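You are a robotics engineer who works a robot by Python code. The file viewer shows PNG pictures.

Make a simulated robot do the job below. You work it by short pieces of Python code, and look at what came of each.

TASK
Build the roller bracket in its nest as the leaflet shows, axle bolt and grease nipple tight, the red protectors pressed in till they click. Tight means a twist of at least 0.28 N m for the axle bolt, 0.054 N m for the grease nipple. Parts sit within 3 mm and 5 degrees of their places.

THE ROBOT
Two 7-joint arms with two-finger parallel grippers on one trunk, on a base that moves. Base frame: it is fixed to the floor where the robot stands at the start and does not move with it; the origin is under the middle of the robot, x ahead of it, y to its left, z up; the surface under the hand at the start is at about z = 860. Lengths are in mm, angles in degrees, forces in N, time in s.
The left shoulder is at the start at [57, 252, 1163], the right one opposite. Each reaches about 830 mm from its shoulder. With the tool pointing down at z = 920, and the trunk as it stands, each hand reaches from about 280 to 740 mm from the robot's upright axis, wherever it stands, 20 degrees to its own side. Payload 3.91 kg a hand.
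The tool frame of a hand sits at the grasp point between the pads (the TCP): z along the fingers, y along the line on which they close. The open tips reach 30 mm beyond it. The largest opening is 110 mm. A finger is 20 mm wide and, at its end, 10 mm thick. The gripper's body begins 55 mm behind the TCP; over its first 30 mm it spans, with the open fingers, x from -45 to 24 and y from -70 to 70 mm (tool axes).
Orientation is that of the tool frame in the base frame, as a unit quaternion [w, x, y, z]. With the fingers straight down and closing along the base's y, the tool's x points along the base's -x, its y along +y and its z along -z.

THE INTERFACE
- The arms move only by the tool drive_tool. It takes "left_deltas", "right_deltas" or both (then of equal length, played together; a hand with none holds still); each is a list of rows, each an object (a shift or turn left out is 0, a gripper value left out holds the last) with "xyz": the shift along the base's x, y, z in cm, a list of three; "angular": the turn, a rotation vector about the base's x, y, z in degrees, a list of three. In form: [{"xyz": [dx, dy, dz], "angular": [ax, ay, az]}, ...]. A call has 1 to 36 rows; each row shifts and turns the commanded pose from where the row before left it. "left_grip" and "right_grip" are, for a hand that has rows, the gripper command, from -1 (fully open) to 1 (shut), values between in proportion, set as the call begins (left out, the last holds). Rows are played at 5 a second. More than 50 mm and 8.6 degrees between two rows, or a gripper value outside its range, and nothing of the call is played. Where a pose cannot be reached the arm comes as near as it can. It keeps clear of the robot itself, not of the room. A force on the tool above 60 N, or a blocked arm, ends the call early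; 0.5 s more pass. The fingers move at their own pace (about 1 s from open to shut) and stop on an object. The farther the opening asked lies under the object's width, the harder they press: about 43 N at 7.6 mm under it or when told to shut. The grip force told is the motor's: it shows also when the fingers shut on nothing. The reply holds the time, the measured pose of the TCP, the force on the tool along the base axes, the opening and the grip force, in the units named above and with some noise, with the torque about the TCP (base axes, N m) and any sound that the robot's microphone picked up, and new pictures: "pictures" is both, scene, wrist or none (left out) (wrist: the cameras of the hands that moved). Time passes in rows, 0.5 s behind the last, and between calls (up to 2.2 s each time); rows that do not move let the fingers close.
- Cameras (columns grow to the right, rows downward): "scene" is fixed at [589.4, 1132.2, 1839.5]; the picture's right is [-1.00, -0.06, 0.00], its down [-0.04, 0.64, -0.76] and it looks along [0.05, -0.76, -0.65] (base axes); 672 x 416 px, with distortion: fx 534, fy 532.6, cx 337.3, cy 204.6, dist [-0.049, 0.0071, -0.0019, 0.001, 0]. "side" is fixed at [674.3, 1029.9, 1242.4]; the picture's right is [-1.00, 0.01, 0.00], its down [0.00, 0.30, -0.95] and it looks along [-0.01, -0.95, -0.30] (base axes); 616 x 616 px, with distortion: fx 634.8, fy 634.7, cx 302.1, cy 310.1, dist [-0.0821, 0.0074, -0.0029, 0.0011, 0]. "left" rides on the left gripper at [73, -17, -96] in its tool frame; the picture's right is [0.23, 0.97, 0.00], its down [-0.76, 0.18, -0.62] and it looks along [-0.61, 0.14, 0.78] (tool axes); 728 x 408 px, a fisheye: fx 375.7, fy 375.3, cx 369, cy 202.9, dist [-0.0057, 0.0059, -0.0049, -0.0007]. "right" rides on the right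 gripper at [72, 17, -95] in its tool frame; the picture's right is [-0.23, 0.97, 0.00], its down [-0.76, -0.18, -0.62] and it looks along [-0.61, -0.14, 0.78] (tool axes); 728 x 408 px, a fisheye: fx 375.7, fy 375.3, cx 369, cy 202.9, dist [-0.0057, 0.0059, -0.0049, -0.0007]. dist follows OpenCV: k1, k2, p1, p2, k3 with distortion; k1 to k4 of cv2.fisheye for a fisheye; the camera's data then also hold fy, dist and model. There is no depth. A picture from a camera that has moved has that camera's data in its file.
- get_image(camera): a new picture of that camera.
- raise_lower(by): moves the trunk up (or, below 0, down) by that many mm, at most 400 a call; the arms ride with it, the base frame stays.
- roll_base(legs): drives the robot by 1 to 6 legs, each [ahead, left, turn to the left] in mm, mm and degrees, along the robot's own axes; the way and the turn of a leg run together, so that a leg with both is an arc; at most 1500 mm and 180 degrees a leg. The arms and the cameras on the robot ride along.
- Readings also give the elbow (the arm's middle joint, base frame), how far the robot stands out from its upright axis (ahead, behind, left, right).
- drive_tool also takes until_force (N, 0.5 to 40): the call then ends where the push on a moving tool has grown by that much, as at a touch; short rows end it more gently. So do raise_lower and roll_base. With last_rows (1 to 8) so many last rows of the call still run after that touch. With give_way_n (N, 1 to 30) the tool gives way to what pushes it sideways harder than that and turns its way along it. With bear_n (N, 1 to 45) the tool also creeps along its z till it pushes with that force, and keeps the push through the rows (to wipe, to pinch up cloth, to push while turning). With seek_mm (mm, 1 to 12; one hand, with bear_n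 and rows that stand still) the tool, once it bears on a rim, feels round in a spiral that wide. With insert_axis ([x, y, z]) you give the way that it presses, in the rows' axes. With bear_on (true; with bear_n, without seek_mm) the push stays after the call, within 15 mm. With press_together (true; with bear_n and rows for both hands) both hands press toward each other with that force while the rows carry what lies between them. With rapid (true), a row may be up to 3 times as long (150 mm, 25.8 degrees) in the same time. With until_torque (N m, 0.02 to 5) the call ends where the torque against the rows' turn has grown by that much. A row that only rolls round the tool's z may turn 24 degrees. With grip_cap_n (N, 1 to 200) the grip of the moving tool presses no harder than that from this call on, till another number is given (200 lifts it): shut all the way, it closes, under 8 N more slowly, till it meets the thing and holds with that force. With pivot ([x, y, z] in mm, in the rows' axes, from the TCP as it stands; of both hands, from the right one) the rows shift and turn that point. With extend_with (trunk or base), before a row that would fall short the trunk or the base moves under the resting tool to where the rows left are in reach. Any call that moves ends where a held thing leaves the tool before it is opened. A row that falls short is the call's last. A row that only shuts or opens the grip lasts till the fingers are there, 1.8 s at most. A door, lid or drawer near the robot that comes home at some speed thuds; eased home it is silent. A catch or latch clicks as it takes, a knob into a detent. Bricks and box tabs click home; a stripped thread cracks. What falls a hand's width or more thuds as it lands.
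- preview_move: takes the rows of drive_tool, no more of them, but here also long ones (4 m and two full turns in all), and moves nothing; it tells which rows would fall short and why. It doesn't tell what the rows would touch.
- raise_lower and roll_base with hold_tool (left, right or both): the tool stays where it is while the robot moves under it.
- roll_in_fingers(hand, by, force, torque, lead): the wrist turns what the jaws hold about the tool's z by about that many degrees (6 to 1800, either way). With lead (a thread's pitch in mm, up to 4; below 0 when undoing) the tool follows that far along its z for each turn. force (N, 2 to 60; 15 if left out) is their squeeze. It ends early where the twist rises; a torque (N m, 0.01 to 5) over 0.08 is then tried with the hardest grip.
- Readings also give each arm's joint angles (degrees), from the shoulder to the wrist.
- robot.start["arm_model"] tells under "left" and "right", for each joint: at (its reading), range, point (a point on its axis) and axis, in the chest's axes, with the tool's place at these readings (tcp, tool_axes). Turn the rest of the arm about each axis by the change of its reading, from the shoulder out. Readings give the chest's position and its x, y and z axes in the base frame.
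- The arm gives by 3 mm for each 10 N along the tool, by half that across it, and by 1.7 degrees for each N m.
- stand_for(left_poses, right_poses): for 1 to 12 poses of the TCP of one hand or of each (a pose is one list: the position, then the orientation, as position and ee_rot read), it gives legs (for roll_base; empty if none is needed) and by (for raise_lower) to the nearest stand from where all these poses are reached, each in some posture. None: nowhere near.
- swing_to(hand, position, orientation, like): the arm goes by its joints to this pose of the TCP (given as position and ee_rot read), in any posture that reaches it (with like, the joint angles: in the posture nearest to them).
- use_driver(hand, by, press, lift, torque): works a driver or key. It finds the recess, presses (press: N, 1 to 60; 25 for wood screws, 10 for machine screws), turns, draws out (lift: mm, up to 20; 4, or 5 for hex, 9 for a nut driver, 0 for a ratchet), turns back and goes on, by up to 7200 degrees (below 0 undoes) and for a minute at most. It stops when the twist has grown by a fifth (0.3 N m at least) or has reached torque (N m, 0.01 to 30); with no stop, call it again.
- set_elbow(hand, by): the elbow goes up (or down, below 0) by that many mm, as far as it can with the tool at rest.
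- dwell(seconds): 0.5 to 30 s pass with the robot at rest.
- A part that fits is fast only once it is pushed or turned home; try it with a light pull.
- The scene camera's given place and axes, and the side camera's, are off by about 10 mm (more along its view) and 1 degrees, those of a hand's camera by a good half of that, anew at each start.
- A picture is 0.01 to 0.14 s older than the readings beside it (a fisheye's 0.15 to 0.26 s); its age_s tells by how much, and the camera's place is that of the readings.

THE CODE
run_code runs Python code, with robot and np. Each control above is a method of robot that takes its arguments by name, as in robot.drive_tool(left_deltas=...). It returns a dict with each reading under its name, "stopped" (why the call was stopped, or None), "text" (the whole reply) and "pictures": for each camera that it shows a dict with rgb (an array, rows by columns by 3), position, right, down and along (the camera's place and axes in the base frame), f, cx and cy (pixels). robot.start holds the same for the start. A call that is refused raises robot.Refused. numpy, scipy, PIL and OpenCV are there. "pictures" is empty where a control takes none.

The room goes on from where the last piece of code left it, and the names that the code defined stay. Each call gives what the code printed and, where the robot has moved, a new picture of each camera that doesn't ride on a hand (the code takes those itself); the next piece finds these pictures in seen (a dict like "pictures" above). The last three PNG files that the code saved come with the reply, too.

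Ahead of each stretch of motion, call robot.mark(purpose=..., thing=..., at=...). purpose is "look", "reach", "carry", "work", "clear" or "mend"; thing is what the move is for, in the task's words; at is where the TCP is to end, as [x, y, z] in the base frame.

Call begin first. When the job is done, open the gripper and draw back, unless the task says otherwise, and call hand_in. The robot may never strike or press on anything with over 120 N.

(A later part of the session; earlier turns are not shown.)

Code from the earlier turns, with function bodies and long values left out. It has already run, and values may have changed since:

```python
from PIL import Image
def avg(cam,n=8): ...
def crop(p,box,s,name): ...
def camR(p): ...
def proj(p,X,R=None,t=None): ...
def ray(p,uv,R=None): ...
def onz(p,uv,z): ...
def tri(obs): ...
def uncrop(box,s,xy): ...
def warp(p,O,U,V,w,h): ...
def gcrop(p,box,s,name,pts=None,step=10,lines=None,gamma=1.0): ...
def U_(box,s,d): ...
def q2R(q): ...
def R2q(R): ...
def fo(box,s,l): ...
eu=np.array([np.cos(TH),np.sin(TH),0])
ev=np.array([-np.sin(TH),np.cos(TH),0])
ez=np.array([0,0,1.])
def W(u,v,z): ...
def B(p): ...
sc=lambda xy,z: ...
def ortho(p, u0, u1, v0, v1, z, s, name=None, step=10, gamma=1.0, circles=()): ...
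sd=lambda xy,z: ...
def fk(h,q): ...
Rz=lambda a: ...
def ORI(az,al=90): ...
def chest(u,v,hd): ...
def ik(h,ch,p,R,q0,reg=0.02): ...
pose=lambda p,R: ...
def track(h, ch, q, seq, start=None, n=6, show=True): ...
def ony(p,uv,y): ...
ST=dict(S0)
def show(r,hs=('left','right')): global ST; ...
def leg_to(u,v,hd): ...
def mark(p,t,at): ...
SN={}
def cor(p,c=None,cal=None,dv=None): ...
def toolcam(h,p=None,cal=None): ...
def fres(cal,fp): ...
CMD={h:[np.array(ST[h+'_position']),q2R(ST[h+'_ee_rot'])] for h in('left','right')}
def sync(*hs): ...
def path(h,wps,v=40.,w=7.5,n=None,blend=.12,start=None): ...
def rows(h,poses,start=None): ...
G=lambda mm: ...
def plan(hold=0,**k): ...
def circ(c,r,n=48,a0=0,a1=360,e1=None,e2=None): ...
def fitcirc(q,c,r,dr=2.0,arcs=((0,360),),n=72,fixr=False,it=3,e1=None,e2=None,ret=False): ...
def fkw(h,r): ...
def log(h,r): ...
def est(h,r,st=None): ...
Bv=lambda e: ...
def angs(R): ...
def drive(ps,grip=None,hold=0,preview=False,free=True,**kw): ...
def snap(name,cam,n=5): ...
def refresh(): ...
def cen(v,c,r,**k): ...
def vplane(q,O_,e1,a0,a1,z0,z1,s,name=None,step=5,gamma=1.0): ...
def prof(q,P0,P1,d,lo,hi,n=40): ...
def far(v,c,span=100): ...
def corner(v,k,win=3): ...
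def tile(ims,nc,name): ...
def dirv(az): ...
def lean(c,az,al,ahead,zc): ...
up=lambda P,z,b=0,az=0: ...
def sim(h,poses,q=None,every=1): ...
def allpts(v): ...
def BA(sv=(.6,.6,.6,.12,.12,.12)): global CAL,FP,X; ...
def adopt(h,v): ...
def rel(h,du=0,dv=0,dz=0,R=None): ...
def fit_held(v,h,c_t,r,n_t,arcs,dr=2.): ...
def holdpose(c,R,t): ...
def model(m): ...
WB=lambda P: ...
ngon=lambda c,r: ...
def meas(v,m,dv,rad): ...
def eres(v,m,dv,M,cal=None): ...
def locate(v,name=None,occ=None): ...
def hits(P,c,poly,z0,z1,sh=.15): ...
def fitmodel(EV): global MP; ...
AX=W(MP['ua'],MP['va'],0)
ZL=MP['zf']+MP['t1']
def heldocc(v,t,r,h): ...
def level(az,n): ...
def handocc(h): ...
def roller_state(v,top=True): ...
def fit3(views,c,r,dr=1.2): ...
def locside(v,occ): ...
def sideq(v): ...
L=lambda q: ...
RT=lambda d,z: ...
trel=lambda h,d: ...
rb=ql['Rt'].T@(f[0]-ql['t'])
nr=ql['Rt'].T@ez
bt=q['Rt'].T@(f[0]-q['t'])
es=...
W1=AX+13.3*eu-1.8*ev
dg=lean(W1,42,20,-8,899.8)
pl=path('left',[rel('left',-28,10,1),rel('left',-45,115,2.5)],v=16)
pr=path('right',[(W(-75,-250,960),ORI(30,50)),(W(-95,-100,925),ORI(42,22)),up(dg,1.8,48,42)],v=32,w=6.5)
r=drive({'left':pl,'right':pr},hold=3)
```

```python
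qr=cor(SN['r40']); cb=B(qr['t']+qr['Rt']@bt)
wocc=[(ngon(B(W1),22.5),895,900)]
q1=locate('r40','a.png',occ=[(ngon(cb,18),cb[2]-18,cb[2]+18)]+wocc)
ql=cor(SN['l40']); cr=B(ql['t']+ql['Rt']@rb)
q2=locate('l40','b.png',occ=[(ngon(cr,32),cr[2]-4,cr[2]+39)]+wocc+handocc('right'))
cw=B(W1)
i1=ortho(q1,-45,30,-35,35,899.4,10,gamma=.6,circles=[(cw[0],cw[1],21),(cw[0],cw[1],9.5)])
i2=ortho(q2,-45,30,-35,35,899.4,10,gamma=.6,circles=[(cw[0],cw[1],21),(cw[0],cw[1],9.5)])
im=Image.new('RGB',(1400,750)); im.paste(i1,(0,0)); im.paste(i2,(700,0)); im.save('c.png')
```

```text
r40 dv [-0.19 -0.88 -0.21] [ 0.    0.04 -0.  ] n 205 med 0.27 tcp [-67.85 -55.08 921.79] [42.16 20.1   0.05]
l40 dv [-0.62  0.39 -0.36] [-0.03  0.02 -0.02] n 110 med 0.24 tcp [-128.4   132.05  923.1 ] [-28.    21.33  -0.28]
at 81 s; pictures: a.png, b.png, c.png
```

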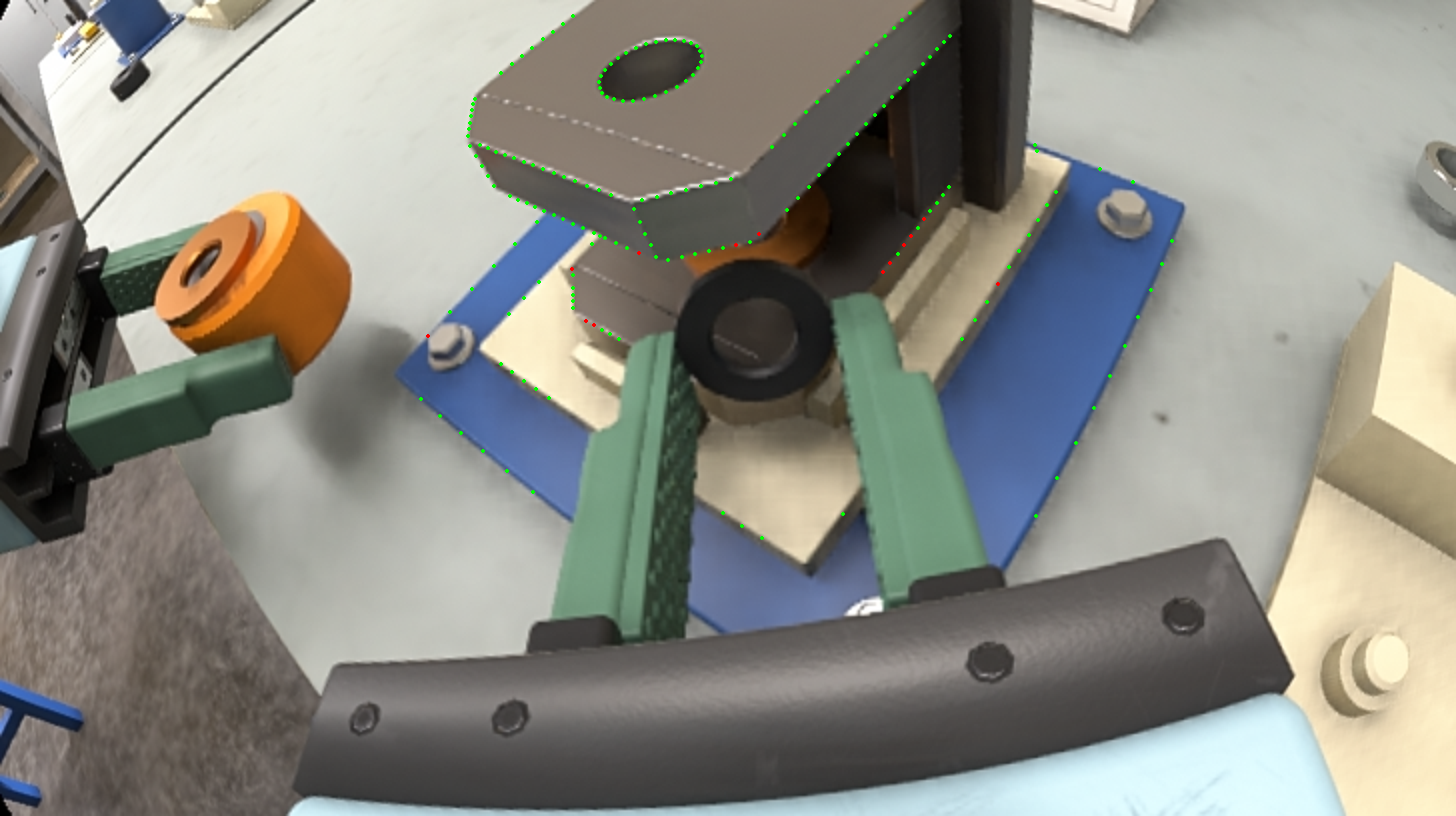

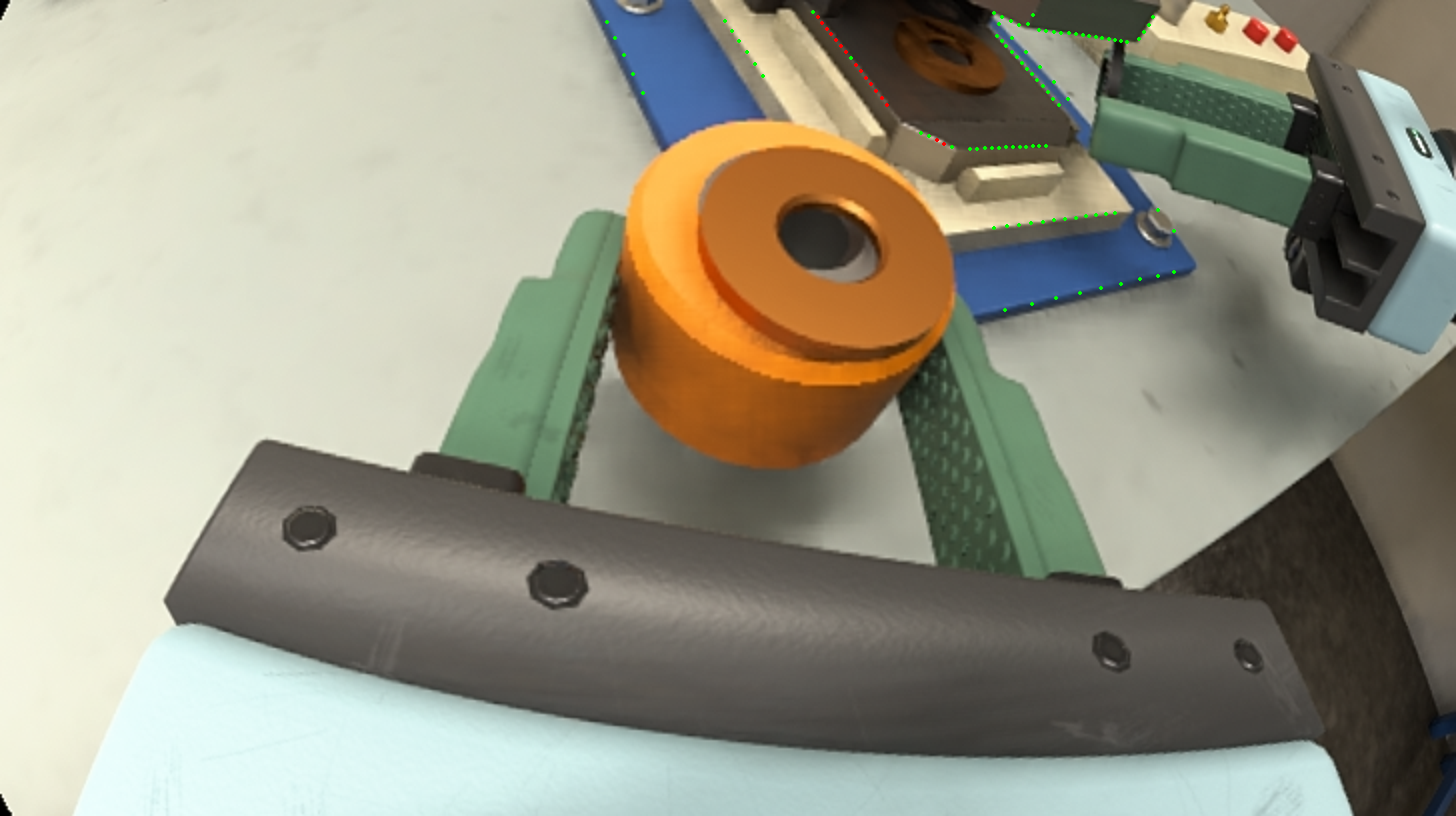

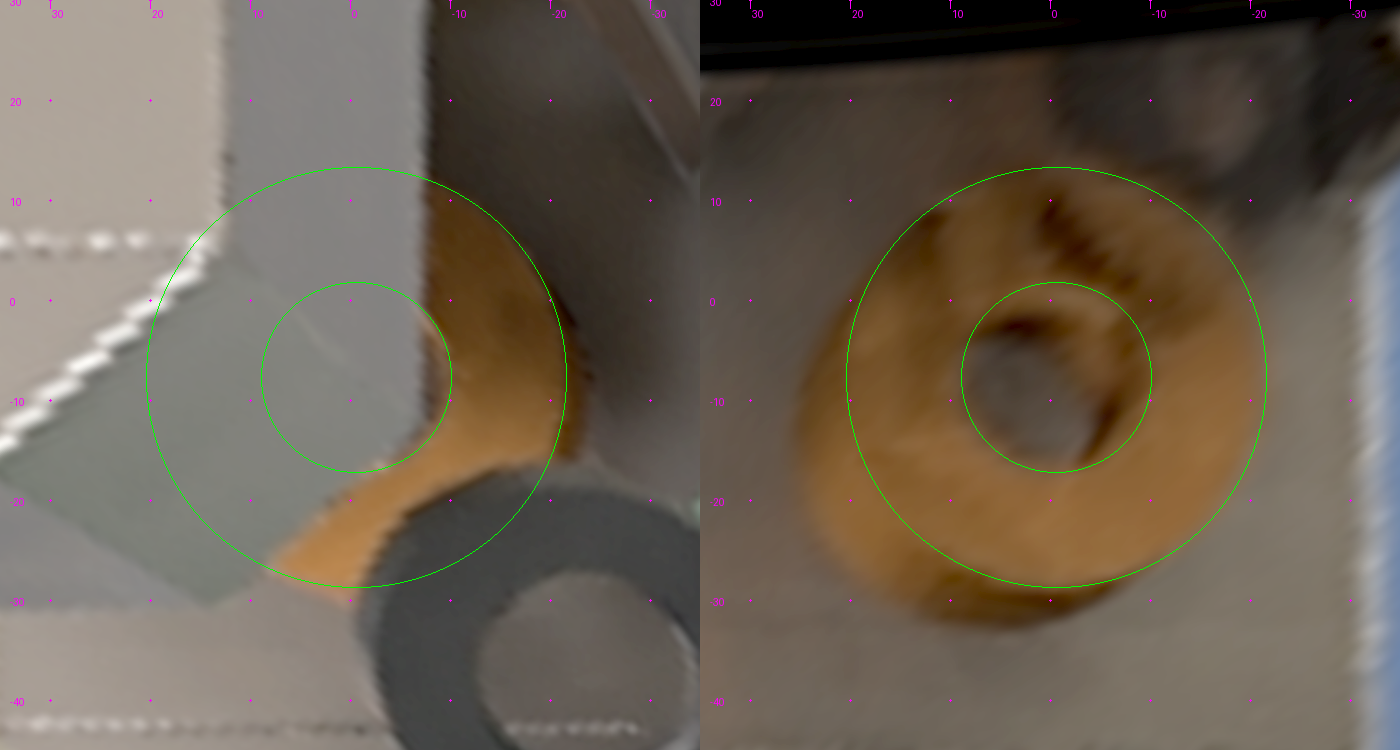

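```python
adopt('right','r40'); adopt('left','l40')
mark('mend','lower copper washer',up(dg,-.5)[0])
p=path('right',[up(dg,1.6,0,42)],v=16)+[up(dg,.5),up(dg,-.5)]
r=drive({'right':p},hold=3,free=False)
snap('r41','right'); snap('l41','left'); snap('s41','side')
Image.fromarray(SN['r41']['rgb']).resize((1456,816),Image.BICUBIC).save('a.png')
gcrop(SN['l41'],(400,0,620,110),6,'b.png',gamma=.7)
vplane(sideq('s41'),AX,-es,-45,55,880,950,12,'c.png',gamma=.55)
```

```text
t 83.0 stopped: None
  right [-31.62 -21.9  919.8 ] az 42.04 al 19.88 roll 0.10 F [ 0.1  -0.92  2.  ] M [ 0.05 -0.05  0.03] gap 31.1 16.2 q [  57.   24.  -51.  109. -162.   42.   24.]
  > left_mean force: [-0.25, 0.04, -0.46]
  > right_mean force: [-0.55, -0.75, 2.0]
  > right joints allow a turn about the tool's z of: [120.0, -200.0]
  est [-31.16 -22.05 919.25] [42.06 20.   -0.02] est-cmd [0.92 0.53 0.3 ] [0.02 0.01 0.06]
at 83 s; pictures: scene, side, a.png, b.png, c.png
```

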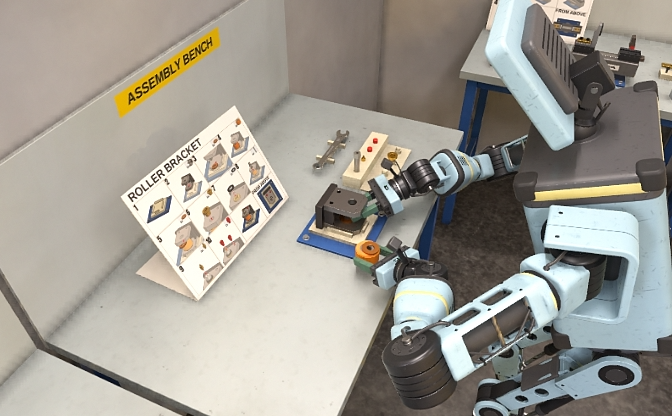

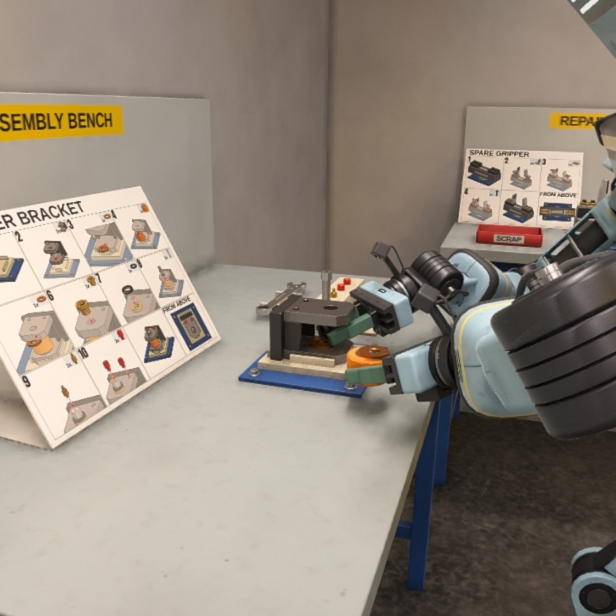

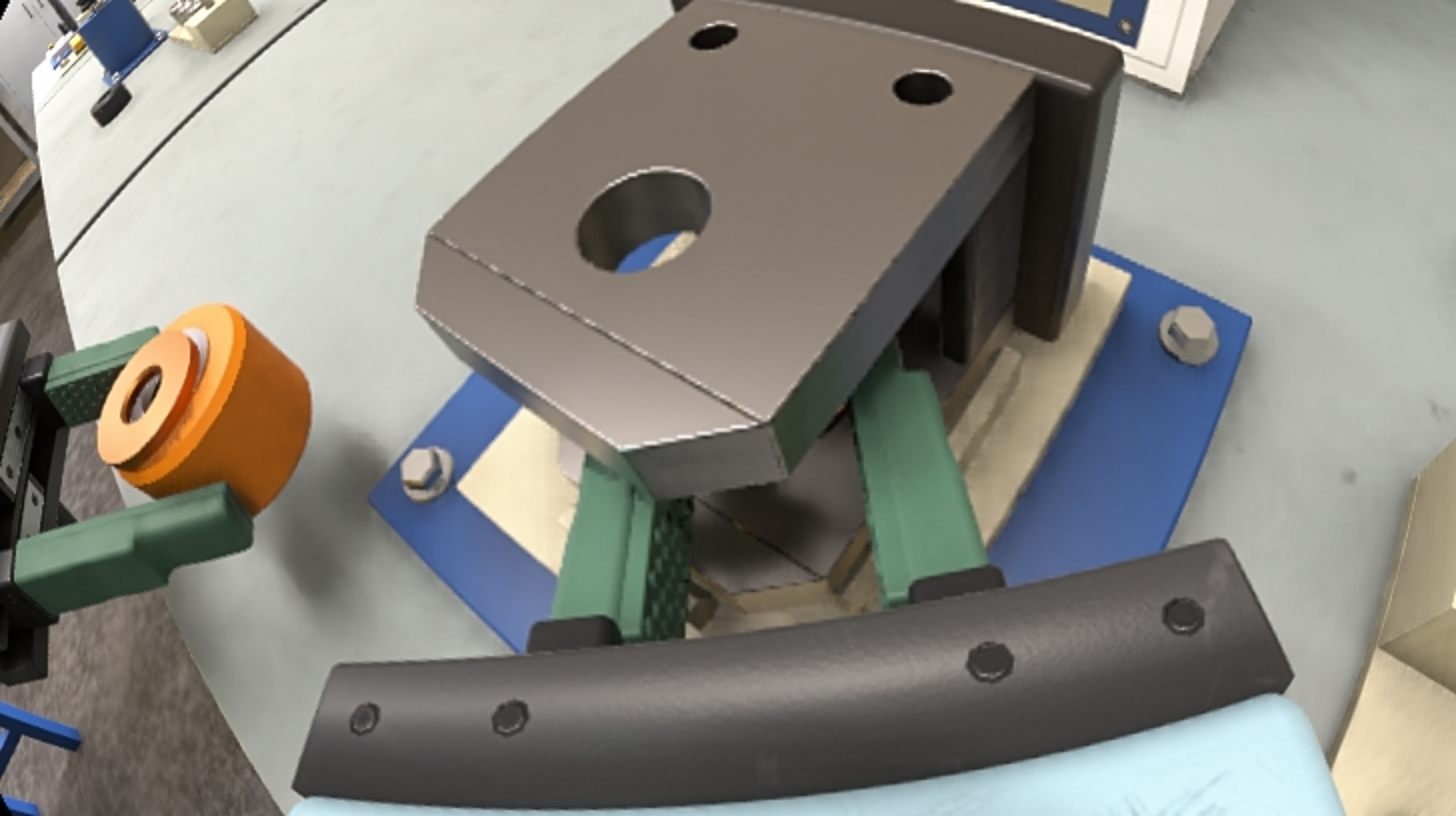

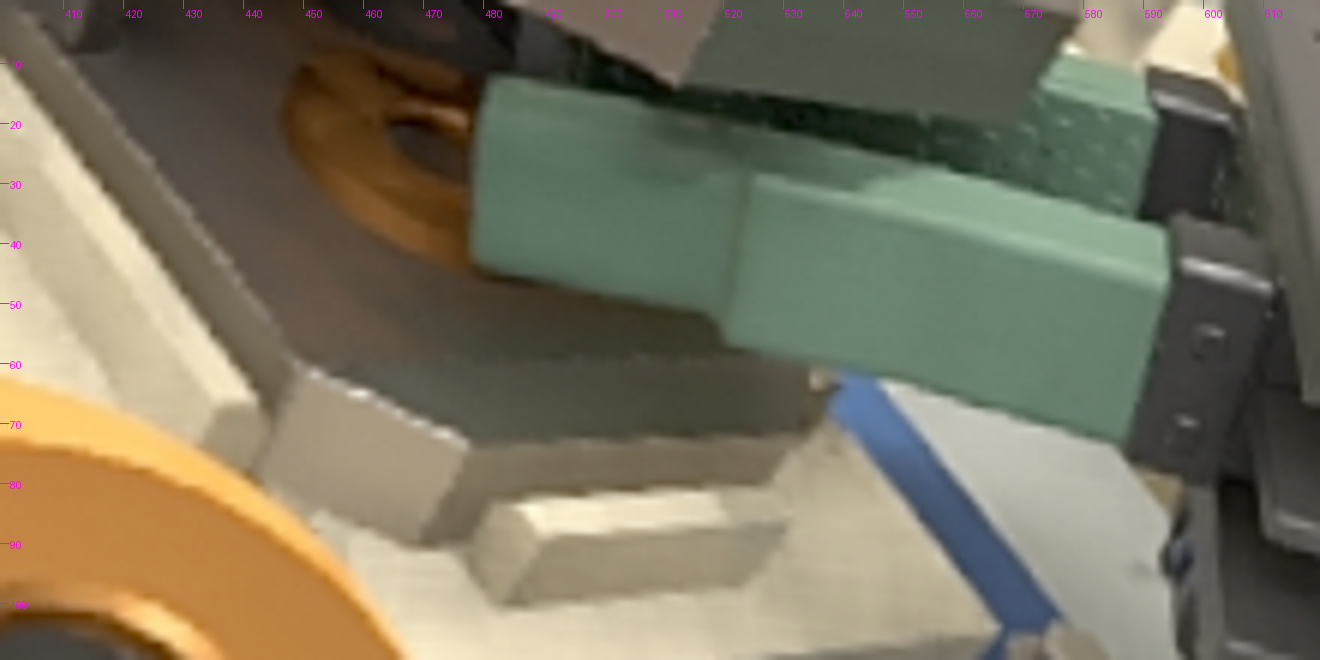

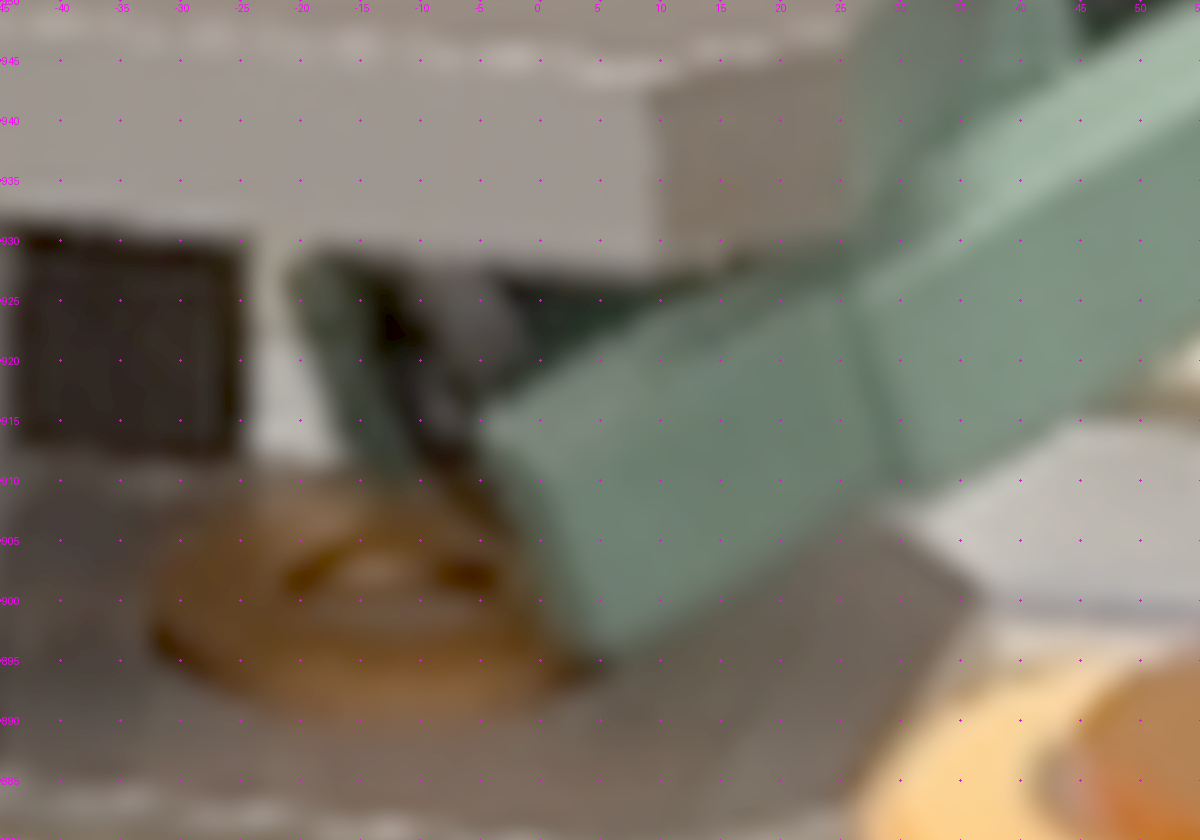

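```python
d=(AX-W1)*[1,1,0]; d=d*(1+.3/np.linalg.norm(d))
P1=rel('right',0,0,-.45); P2=(P1[0]+d,P1[1])
mark('mend','lower copper washer',P2[0])
p=[P1]+path('right',[P2],v=4,start=P1)
r=drive({'right':p},hold=3,free=False)
snap('r42','right'); snap('l42','left'); snap('s42','side')
def w1view(v,c,name):
    q=locate(v,None,occ=[(ngon(cr,32),cr[2]-4,cr[2]+39),(ngon(c,23),895,900)]+handocc('right'))
    return ortho(q,-55,20,-35,35,899.4,10,name,gamma=.6,circles=[(c[0],c[1],21),(c[0],c[1],9.5)])
i1=w1view('l41',B(W1),None); i2=w1view('l42',B(AX),None)
im=Image.new('RGB',(1400,750)); im.paste(i1,(0,0)); im.paste(i2,(700,0)); im.save('a.png')
gcrop(SN['l42'],(400,0,620,110),6,'b.png',gamma=.7)
vplane(sideq('s42'),AX,-es,-45,55,880,950,12,'c.png',gamma=.55)
```

```text
t 85.1 stopped: None
  right [-46.15 -19.92 919.7 ] az 41.79 al 19.63 roll 0.12 F [ 1.46 -0.24  4.3 ] M [ 0.03 -0.12 -0.04] gap 31.1 15.9 q [  54.   24.  -51.  112. -164.   43.   25.]
  > left_mean force: [-0.17, 0.39, -0.17]
  > right_mean force: [1.59, -0.94, 4.34]
  > right joints allow a turn about the tool's z of: [110.0, -190.0]
  est [-44.71 -20.89 919.33] [41.93 19.54  0.17] est-cmd [ 0.96 -0.15  0.82] [ 0.02 -0.49 -0.07]
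l41 dv [-0.28  0.81 -0.63] [0.02 0.03 0.  ] n 80 med 0.33 tcp [-128.37  132.14  922.98] [-28.02  21.37  -0.28]
l42 dv [-0.58  0.63 -0.57] [ 0.02  0.03 -0.01] n 81 med 0.41 tcp [-128.49  132.25  923.1 ] [-28.    21.36  -0.3 ]
at 85 s; pictures: scene, side, a.png, b.png, c.png
```

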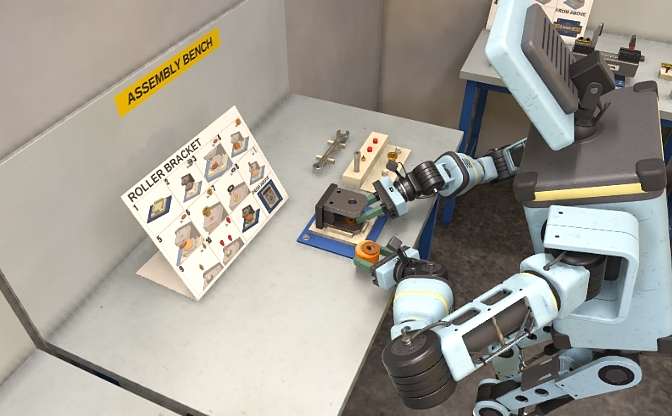

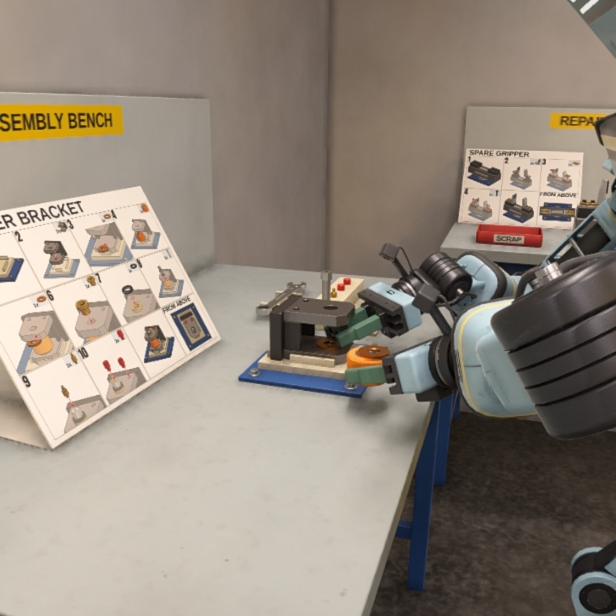

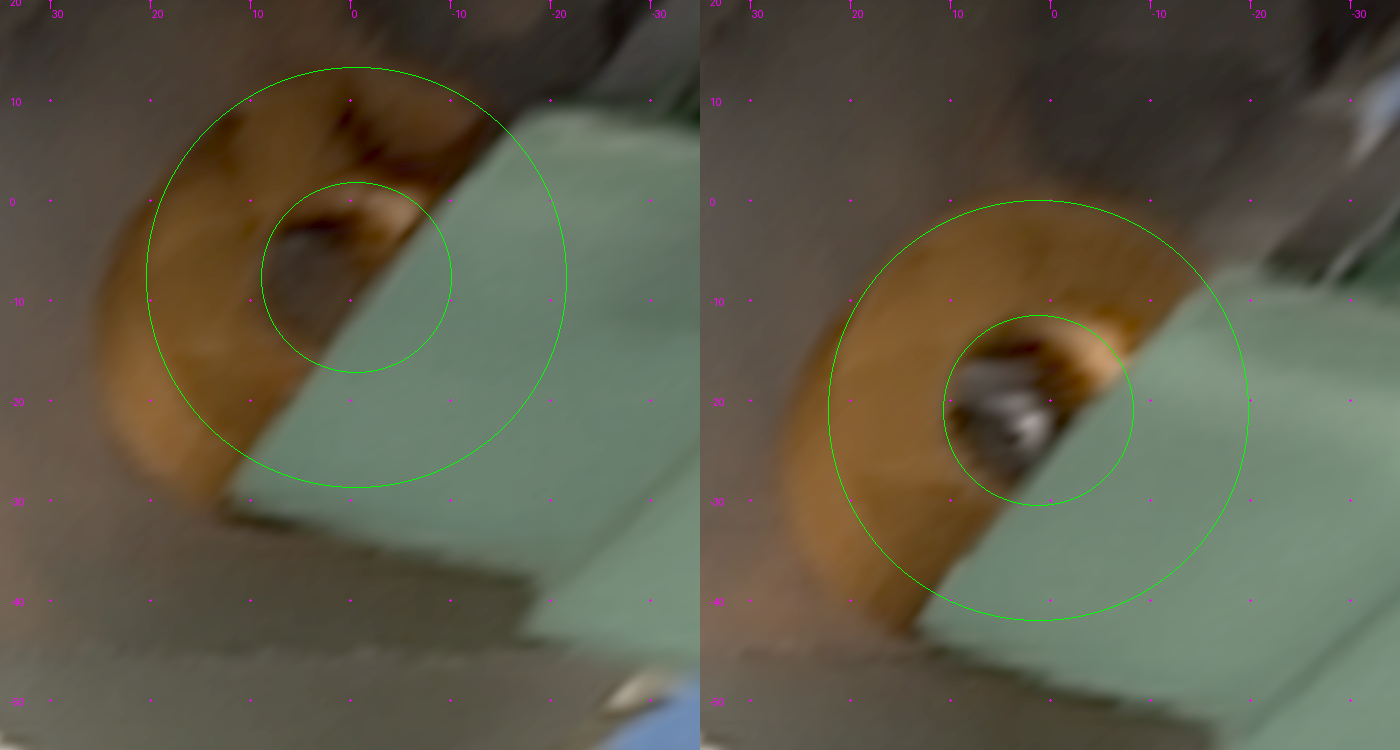

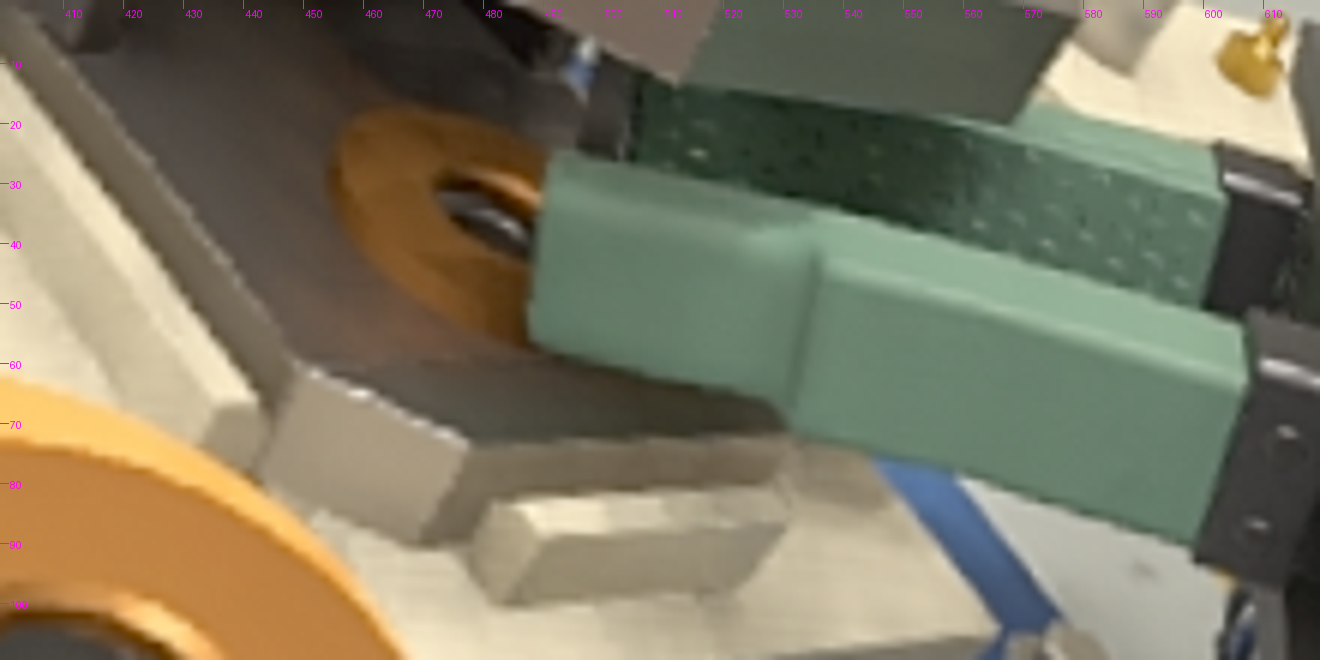

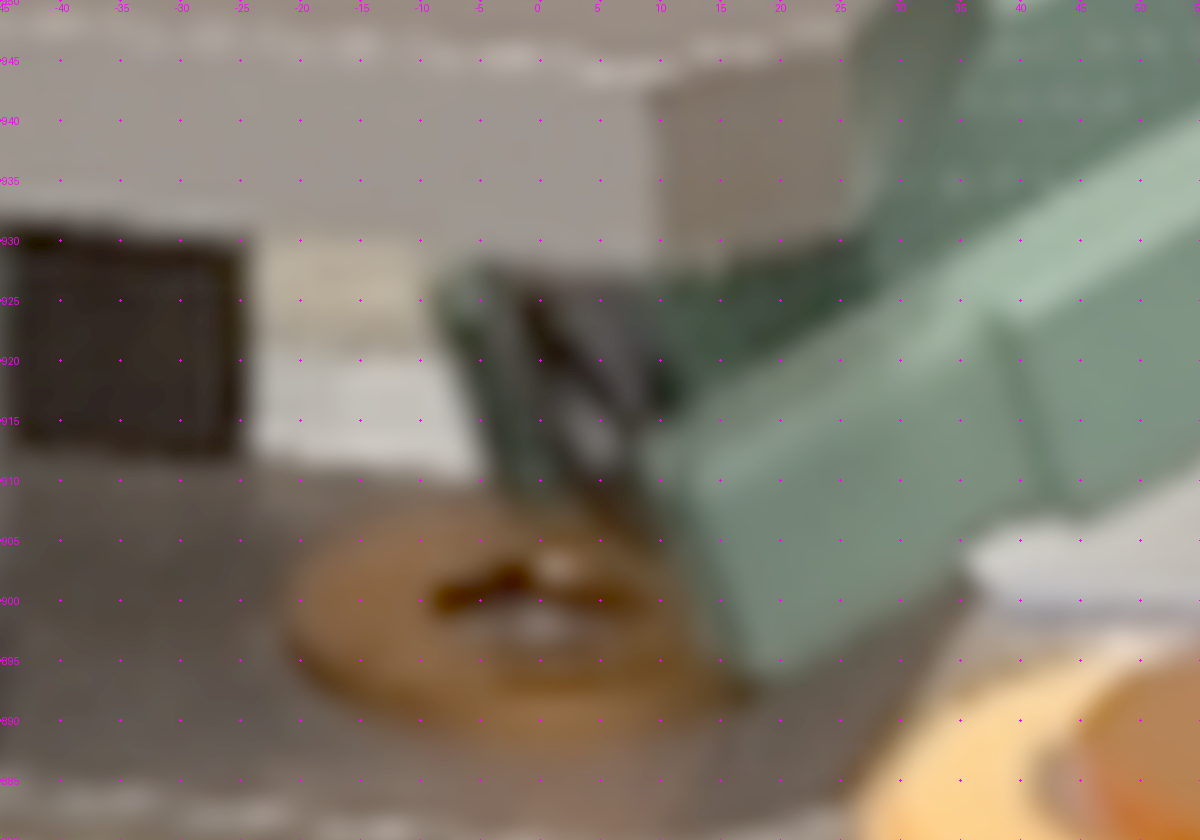

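```python
Pa=rel('right',-1.0,.45,0); Pb=up(Pa,2.8); Pc=up(Pb,1.0,36,42); Pw=(W(-75,-97,935),ORI(45,35))
pr=[rel('right',-.6,.27,0),Pa,Pa,up(Pa,1.2),Pb]+path('right',[Pc,Pw],v=20,start=Pb)
RL=level(-28,nr)
def rolp(d,z,dv=0): return holdpose(AX*[1,1,0]-eu*d+ev*dv+ez*z,RL,rb)
pl=[tuple(CMD['left'])]*7+path('left',[rolp(70,904.2,35),rolp(55,903.9)],v=22)
print(len(pr),len(pl),angs(RL),B(pl[-1][0]))
drive({'left':pl,'right':pr},hold=3,preview=True)
mark('carry','roller',rolp(0,903.9)[0])
r=drive({'left':pl,'right':pr},hold=3)
snap('r43','right'); snap('l43','left'); snap('s43','side')
ql=cor(SN['l43']); cr=B(ql['t']+ql['Rt']@rb); qr=cor(SN['r43']); cb=B(qr['t']+qr['Rt']@bt)
rocc=lambda cr:[(ngon(cr,32),cr[2]-4,cr[2]+39),(ngon(B(AX),23),895,900)]
q1=locate('r43','a.png',occ=rocc(cr)+[(ngon(cb,18),cb[2]-18,cb[2]+18)]+handocc('left'))
q2=locate('l43','b.png',occ=rocc(cr)+handocc('right'))
print('roller',B(q2['t']+q2['Rt']@rb),np.degrees(Bv(q2['Rt']@nr)))
vplane(sideq('s43'),AX,-es,-45,85,880,950,10,'c.png',gamma=.55)
```

```text
12 15 [-28.    21.18   0.05] [-95.91  11.82 922.27]
18 rows: every row is in reach
t 89.4 stopped: None
  left [-93.43  12.34 921.6 ] az -27.89 al 21.21 roll 0.05 F [ 0.94  0.64 -0.7 ] M [0.01 0.06 0.  ] gap 55.9 16.8 q [ 101.   32. -110.  125.   -9.  -66.  -82.]
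  right [-74.49 -97.05 934.8 ] az 44.73 al 34.80 roll 0.16 F [ 0.35 -0.09  0.1 ] M [ 0.02 -0.03 -0.02] gap 31.1 16.6 q [  60.   37.  -48.  122. -142.   59.   20.]
  > left_mean force: [0.16, -0.39, 0.2]
  > right_mean force: [-0.12, 0.18, 0.03]
  > left joints allow a turn about the tool's z of: [130.0, -270.0]
  > right joints allow a turn about the tool's z of: [180.0, -250.0]
  est [-94.66  12.3  922.29] [-27.93  21.1    0.06] est-cmd [1.26 0.48 0.02] [-0.06 -0.05  0.07]
  est [-75.16 -96.32 934.35] [44.87 34.85  0.15] est-cmd [-0.16  0.68 -0.65] [-0.07 -0.2  -0.13]
r43 dv [-0.1  -0.54  0.63] [ 0.    0.01 -0.  ] n 122 med 0.2 tcp [-75.26 -96.87 934.98] [44.85 34.82  0.08]
l43 dv [-1.33  0.1  -0.43] [0.05 0.   0.04] n 118 med 0.3 tcp [-95.98  12.4  921.86] [-27.93  21.1    0.02]
roller [-76.06   1.75 903.52] [-0.08  0.01 57.3 ]
at 89 s; pictures: scene, side, a.png, b.png, c.png
```

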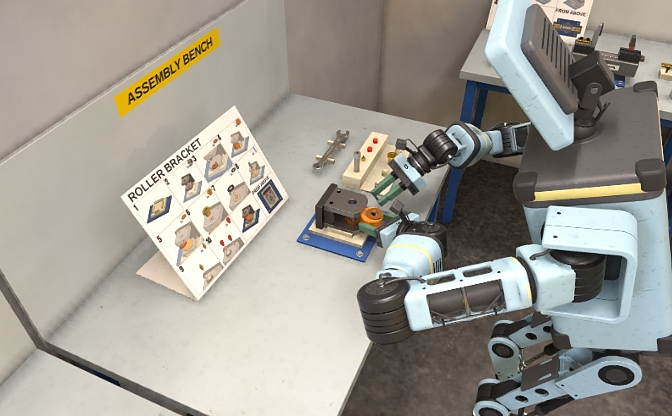

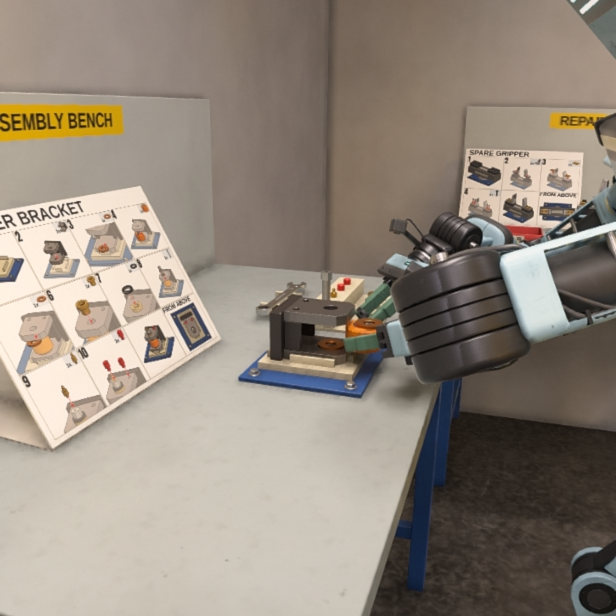

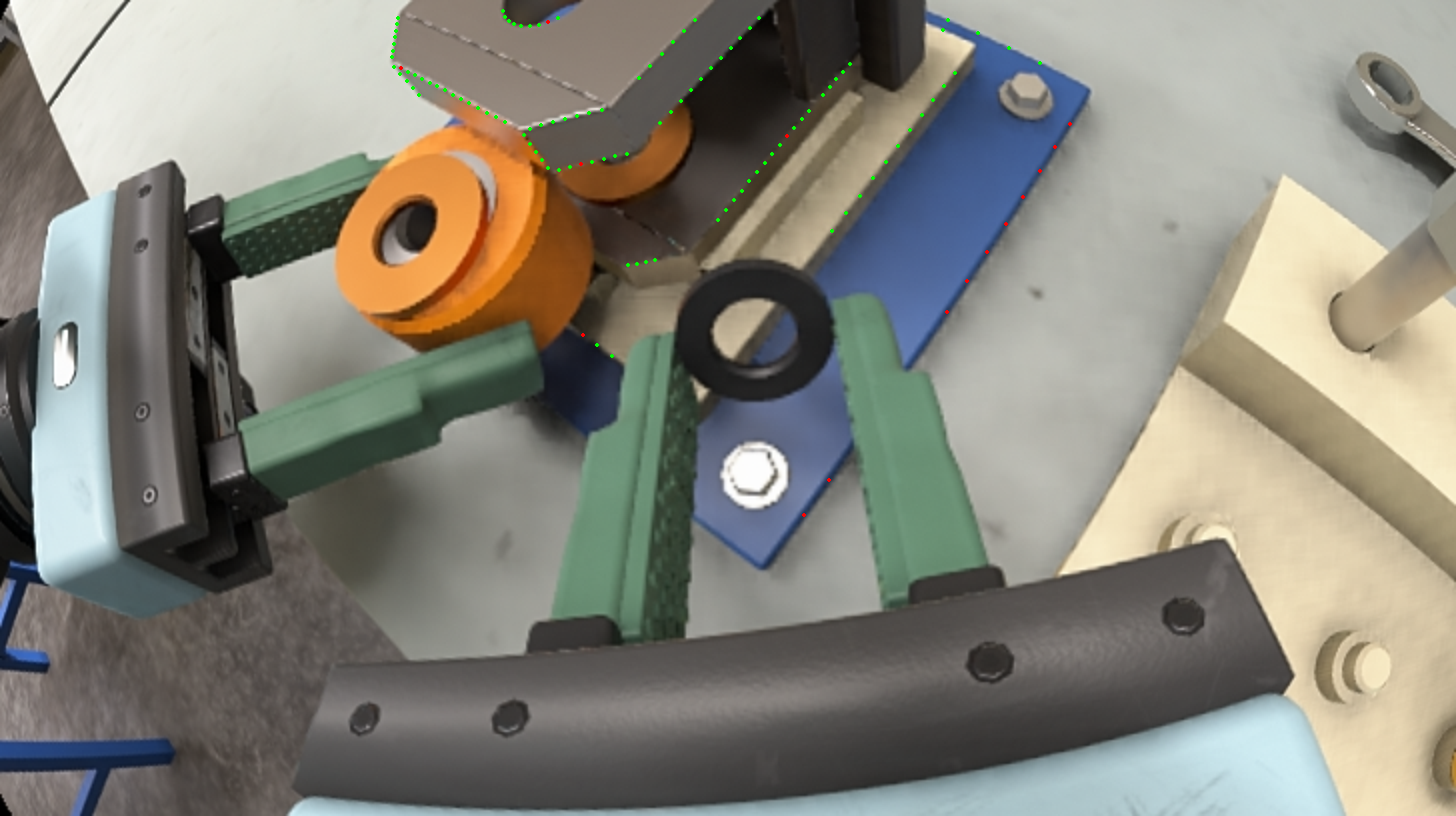

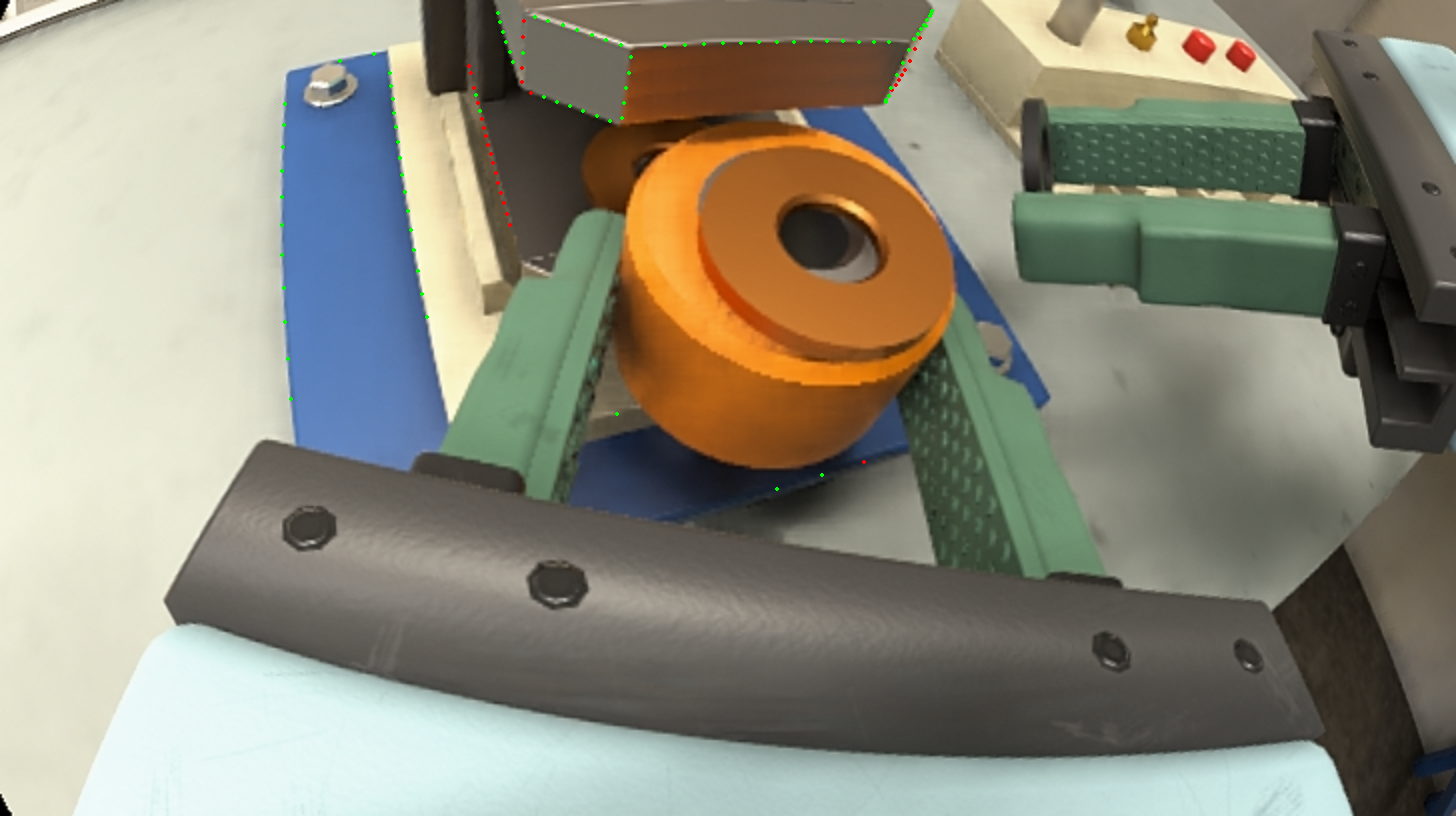

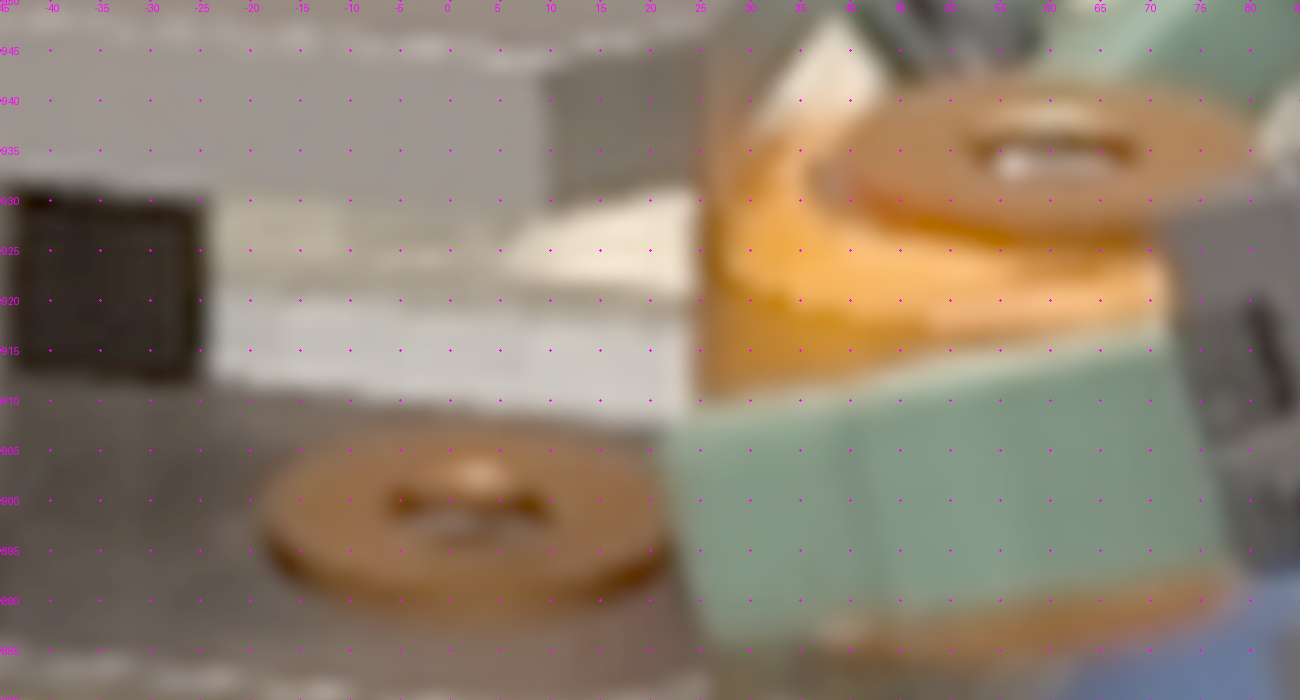

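```python
ca=B(AX)
i1=ortho(q1,-50,8,-28,30,899.3,12,gamma=.6,circles=[(ca[0],ca[1],21),(ca[0],ca[1],9.5)],step=5)
i2=ortho(q2,-50,8,-28,30,899.3,12,gamma=.6,circles=[(ca[0],ca[1],21),(ca[0],ca[1],9.5)],step=5)
im=Image.new('RGB',(1400,700)); im.paste(i1,(0,0)); im.paste(i2,(700,0)); im.save('a.png')
c2=W(-82.9,1.2,940.4)
print('washer2 bore',fit3([(q1,((0,360),)),(q2,((0,360),))],c2,9.5,dr=.8))
print('washer2 rim',fit3([(q1,((60,170),)),(q2,((-110,10),))],c2,21,dr=1.2))
for q,a in((q1,((60,170),)),(q2,((-110,10),))):
    f=fitcirc(q,c2,21,dr=1.5,arcs=a,fixr=True); print(B(f[0]),f[1:])
cc=B(c2)
i1=ortho(q1,-112,-54,-28,30,940.4,12,gamma=1.4,circles=[(cc[0],cc[1],21),(cc[0],cc[1],9.5)],step=5)
i2=ortho(q2,-112,-54,-28,30,940.4,12,gamma=1.4,circles=[(cc[0],cc[1],21),(cc[0],cc[1],9.5)],step=5)
im=Image.new('RGB',(1400,700)); im.paste(i1,(0,0)); im.paste(i2,(700,0)); im.save('b.png')
```

```text
washer2 bore (array([-82.77,   1.1 , 940.86]), np.float64(9.343395163450015), np.float64(0.1050038074599664))
washer2 rim (array([-82.71,   1.14, 940.8 ]), np.float64(20.97859619031747), np.float64(0.11807093884524278))
[-82.57   1.73 940.4 ] (21, 0.06881059285173663)
[-82.36   0.72 940.4 ] (21, 0.1275473295234928)
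at 89 s; pictures: a.png, b.png
```

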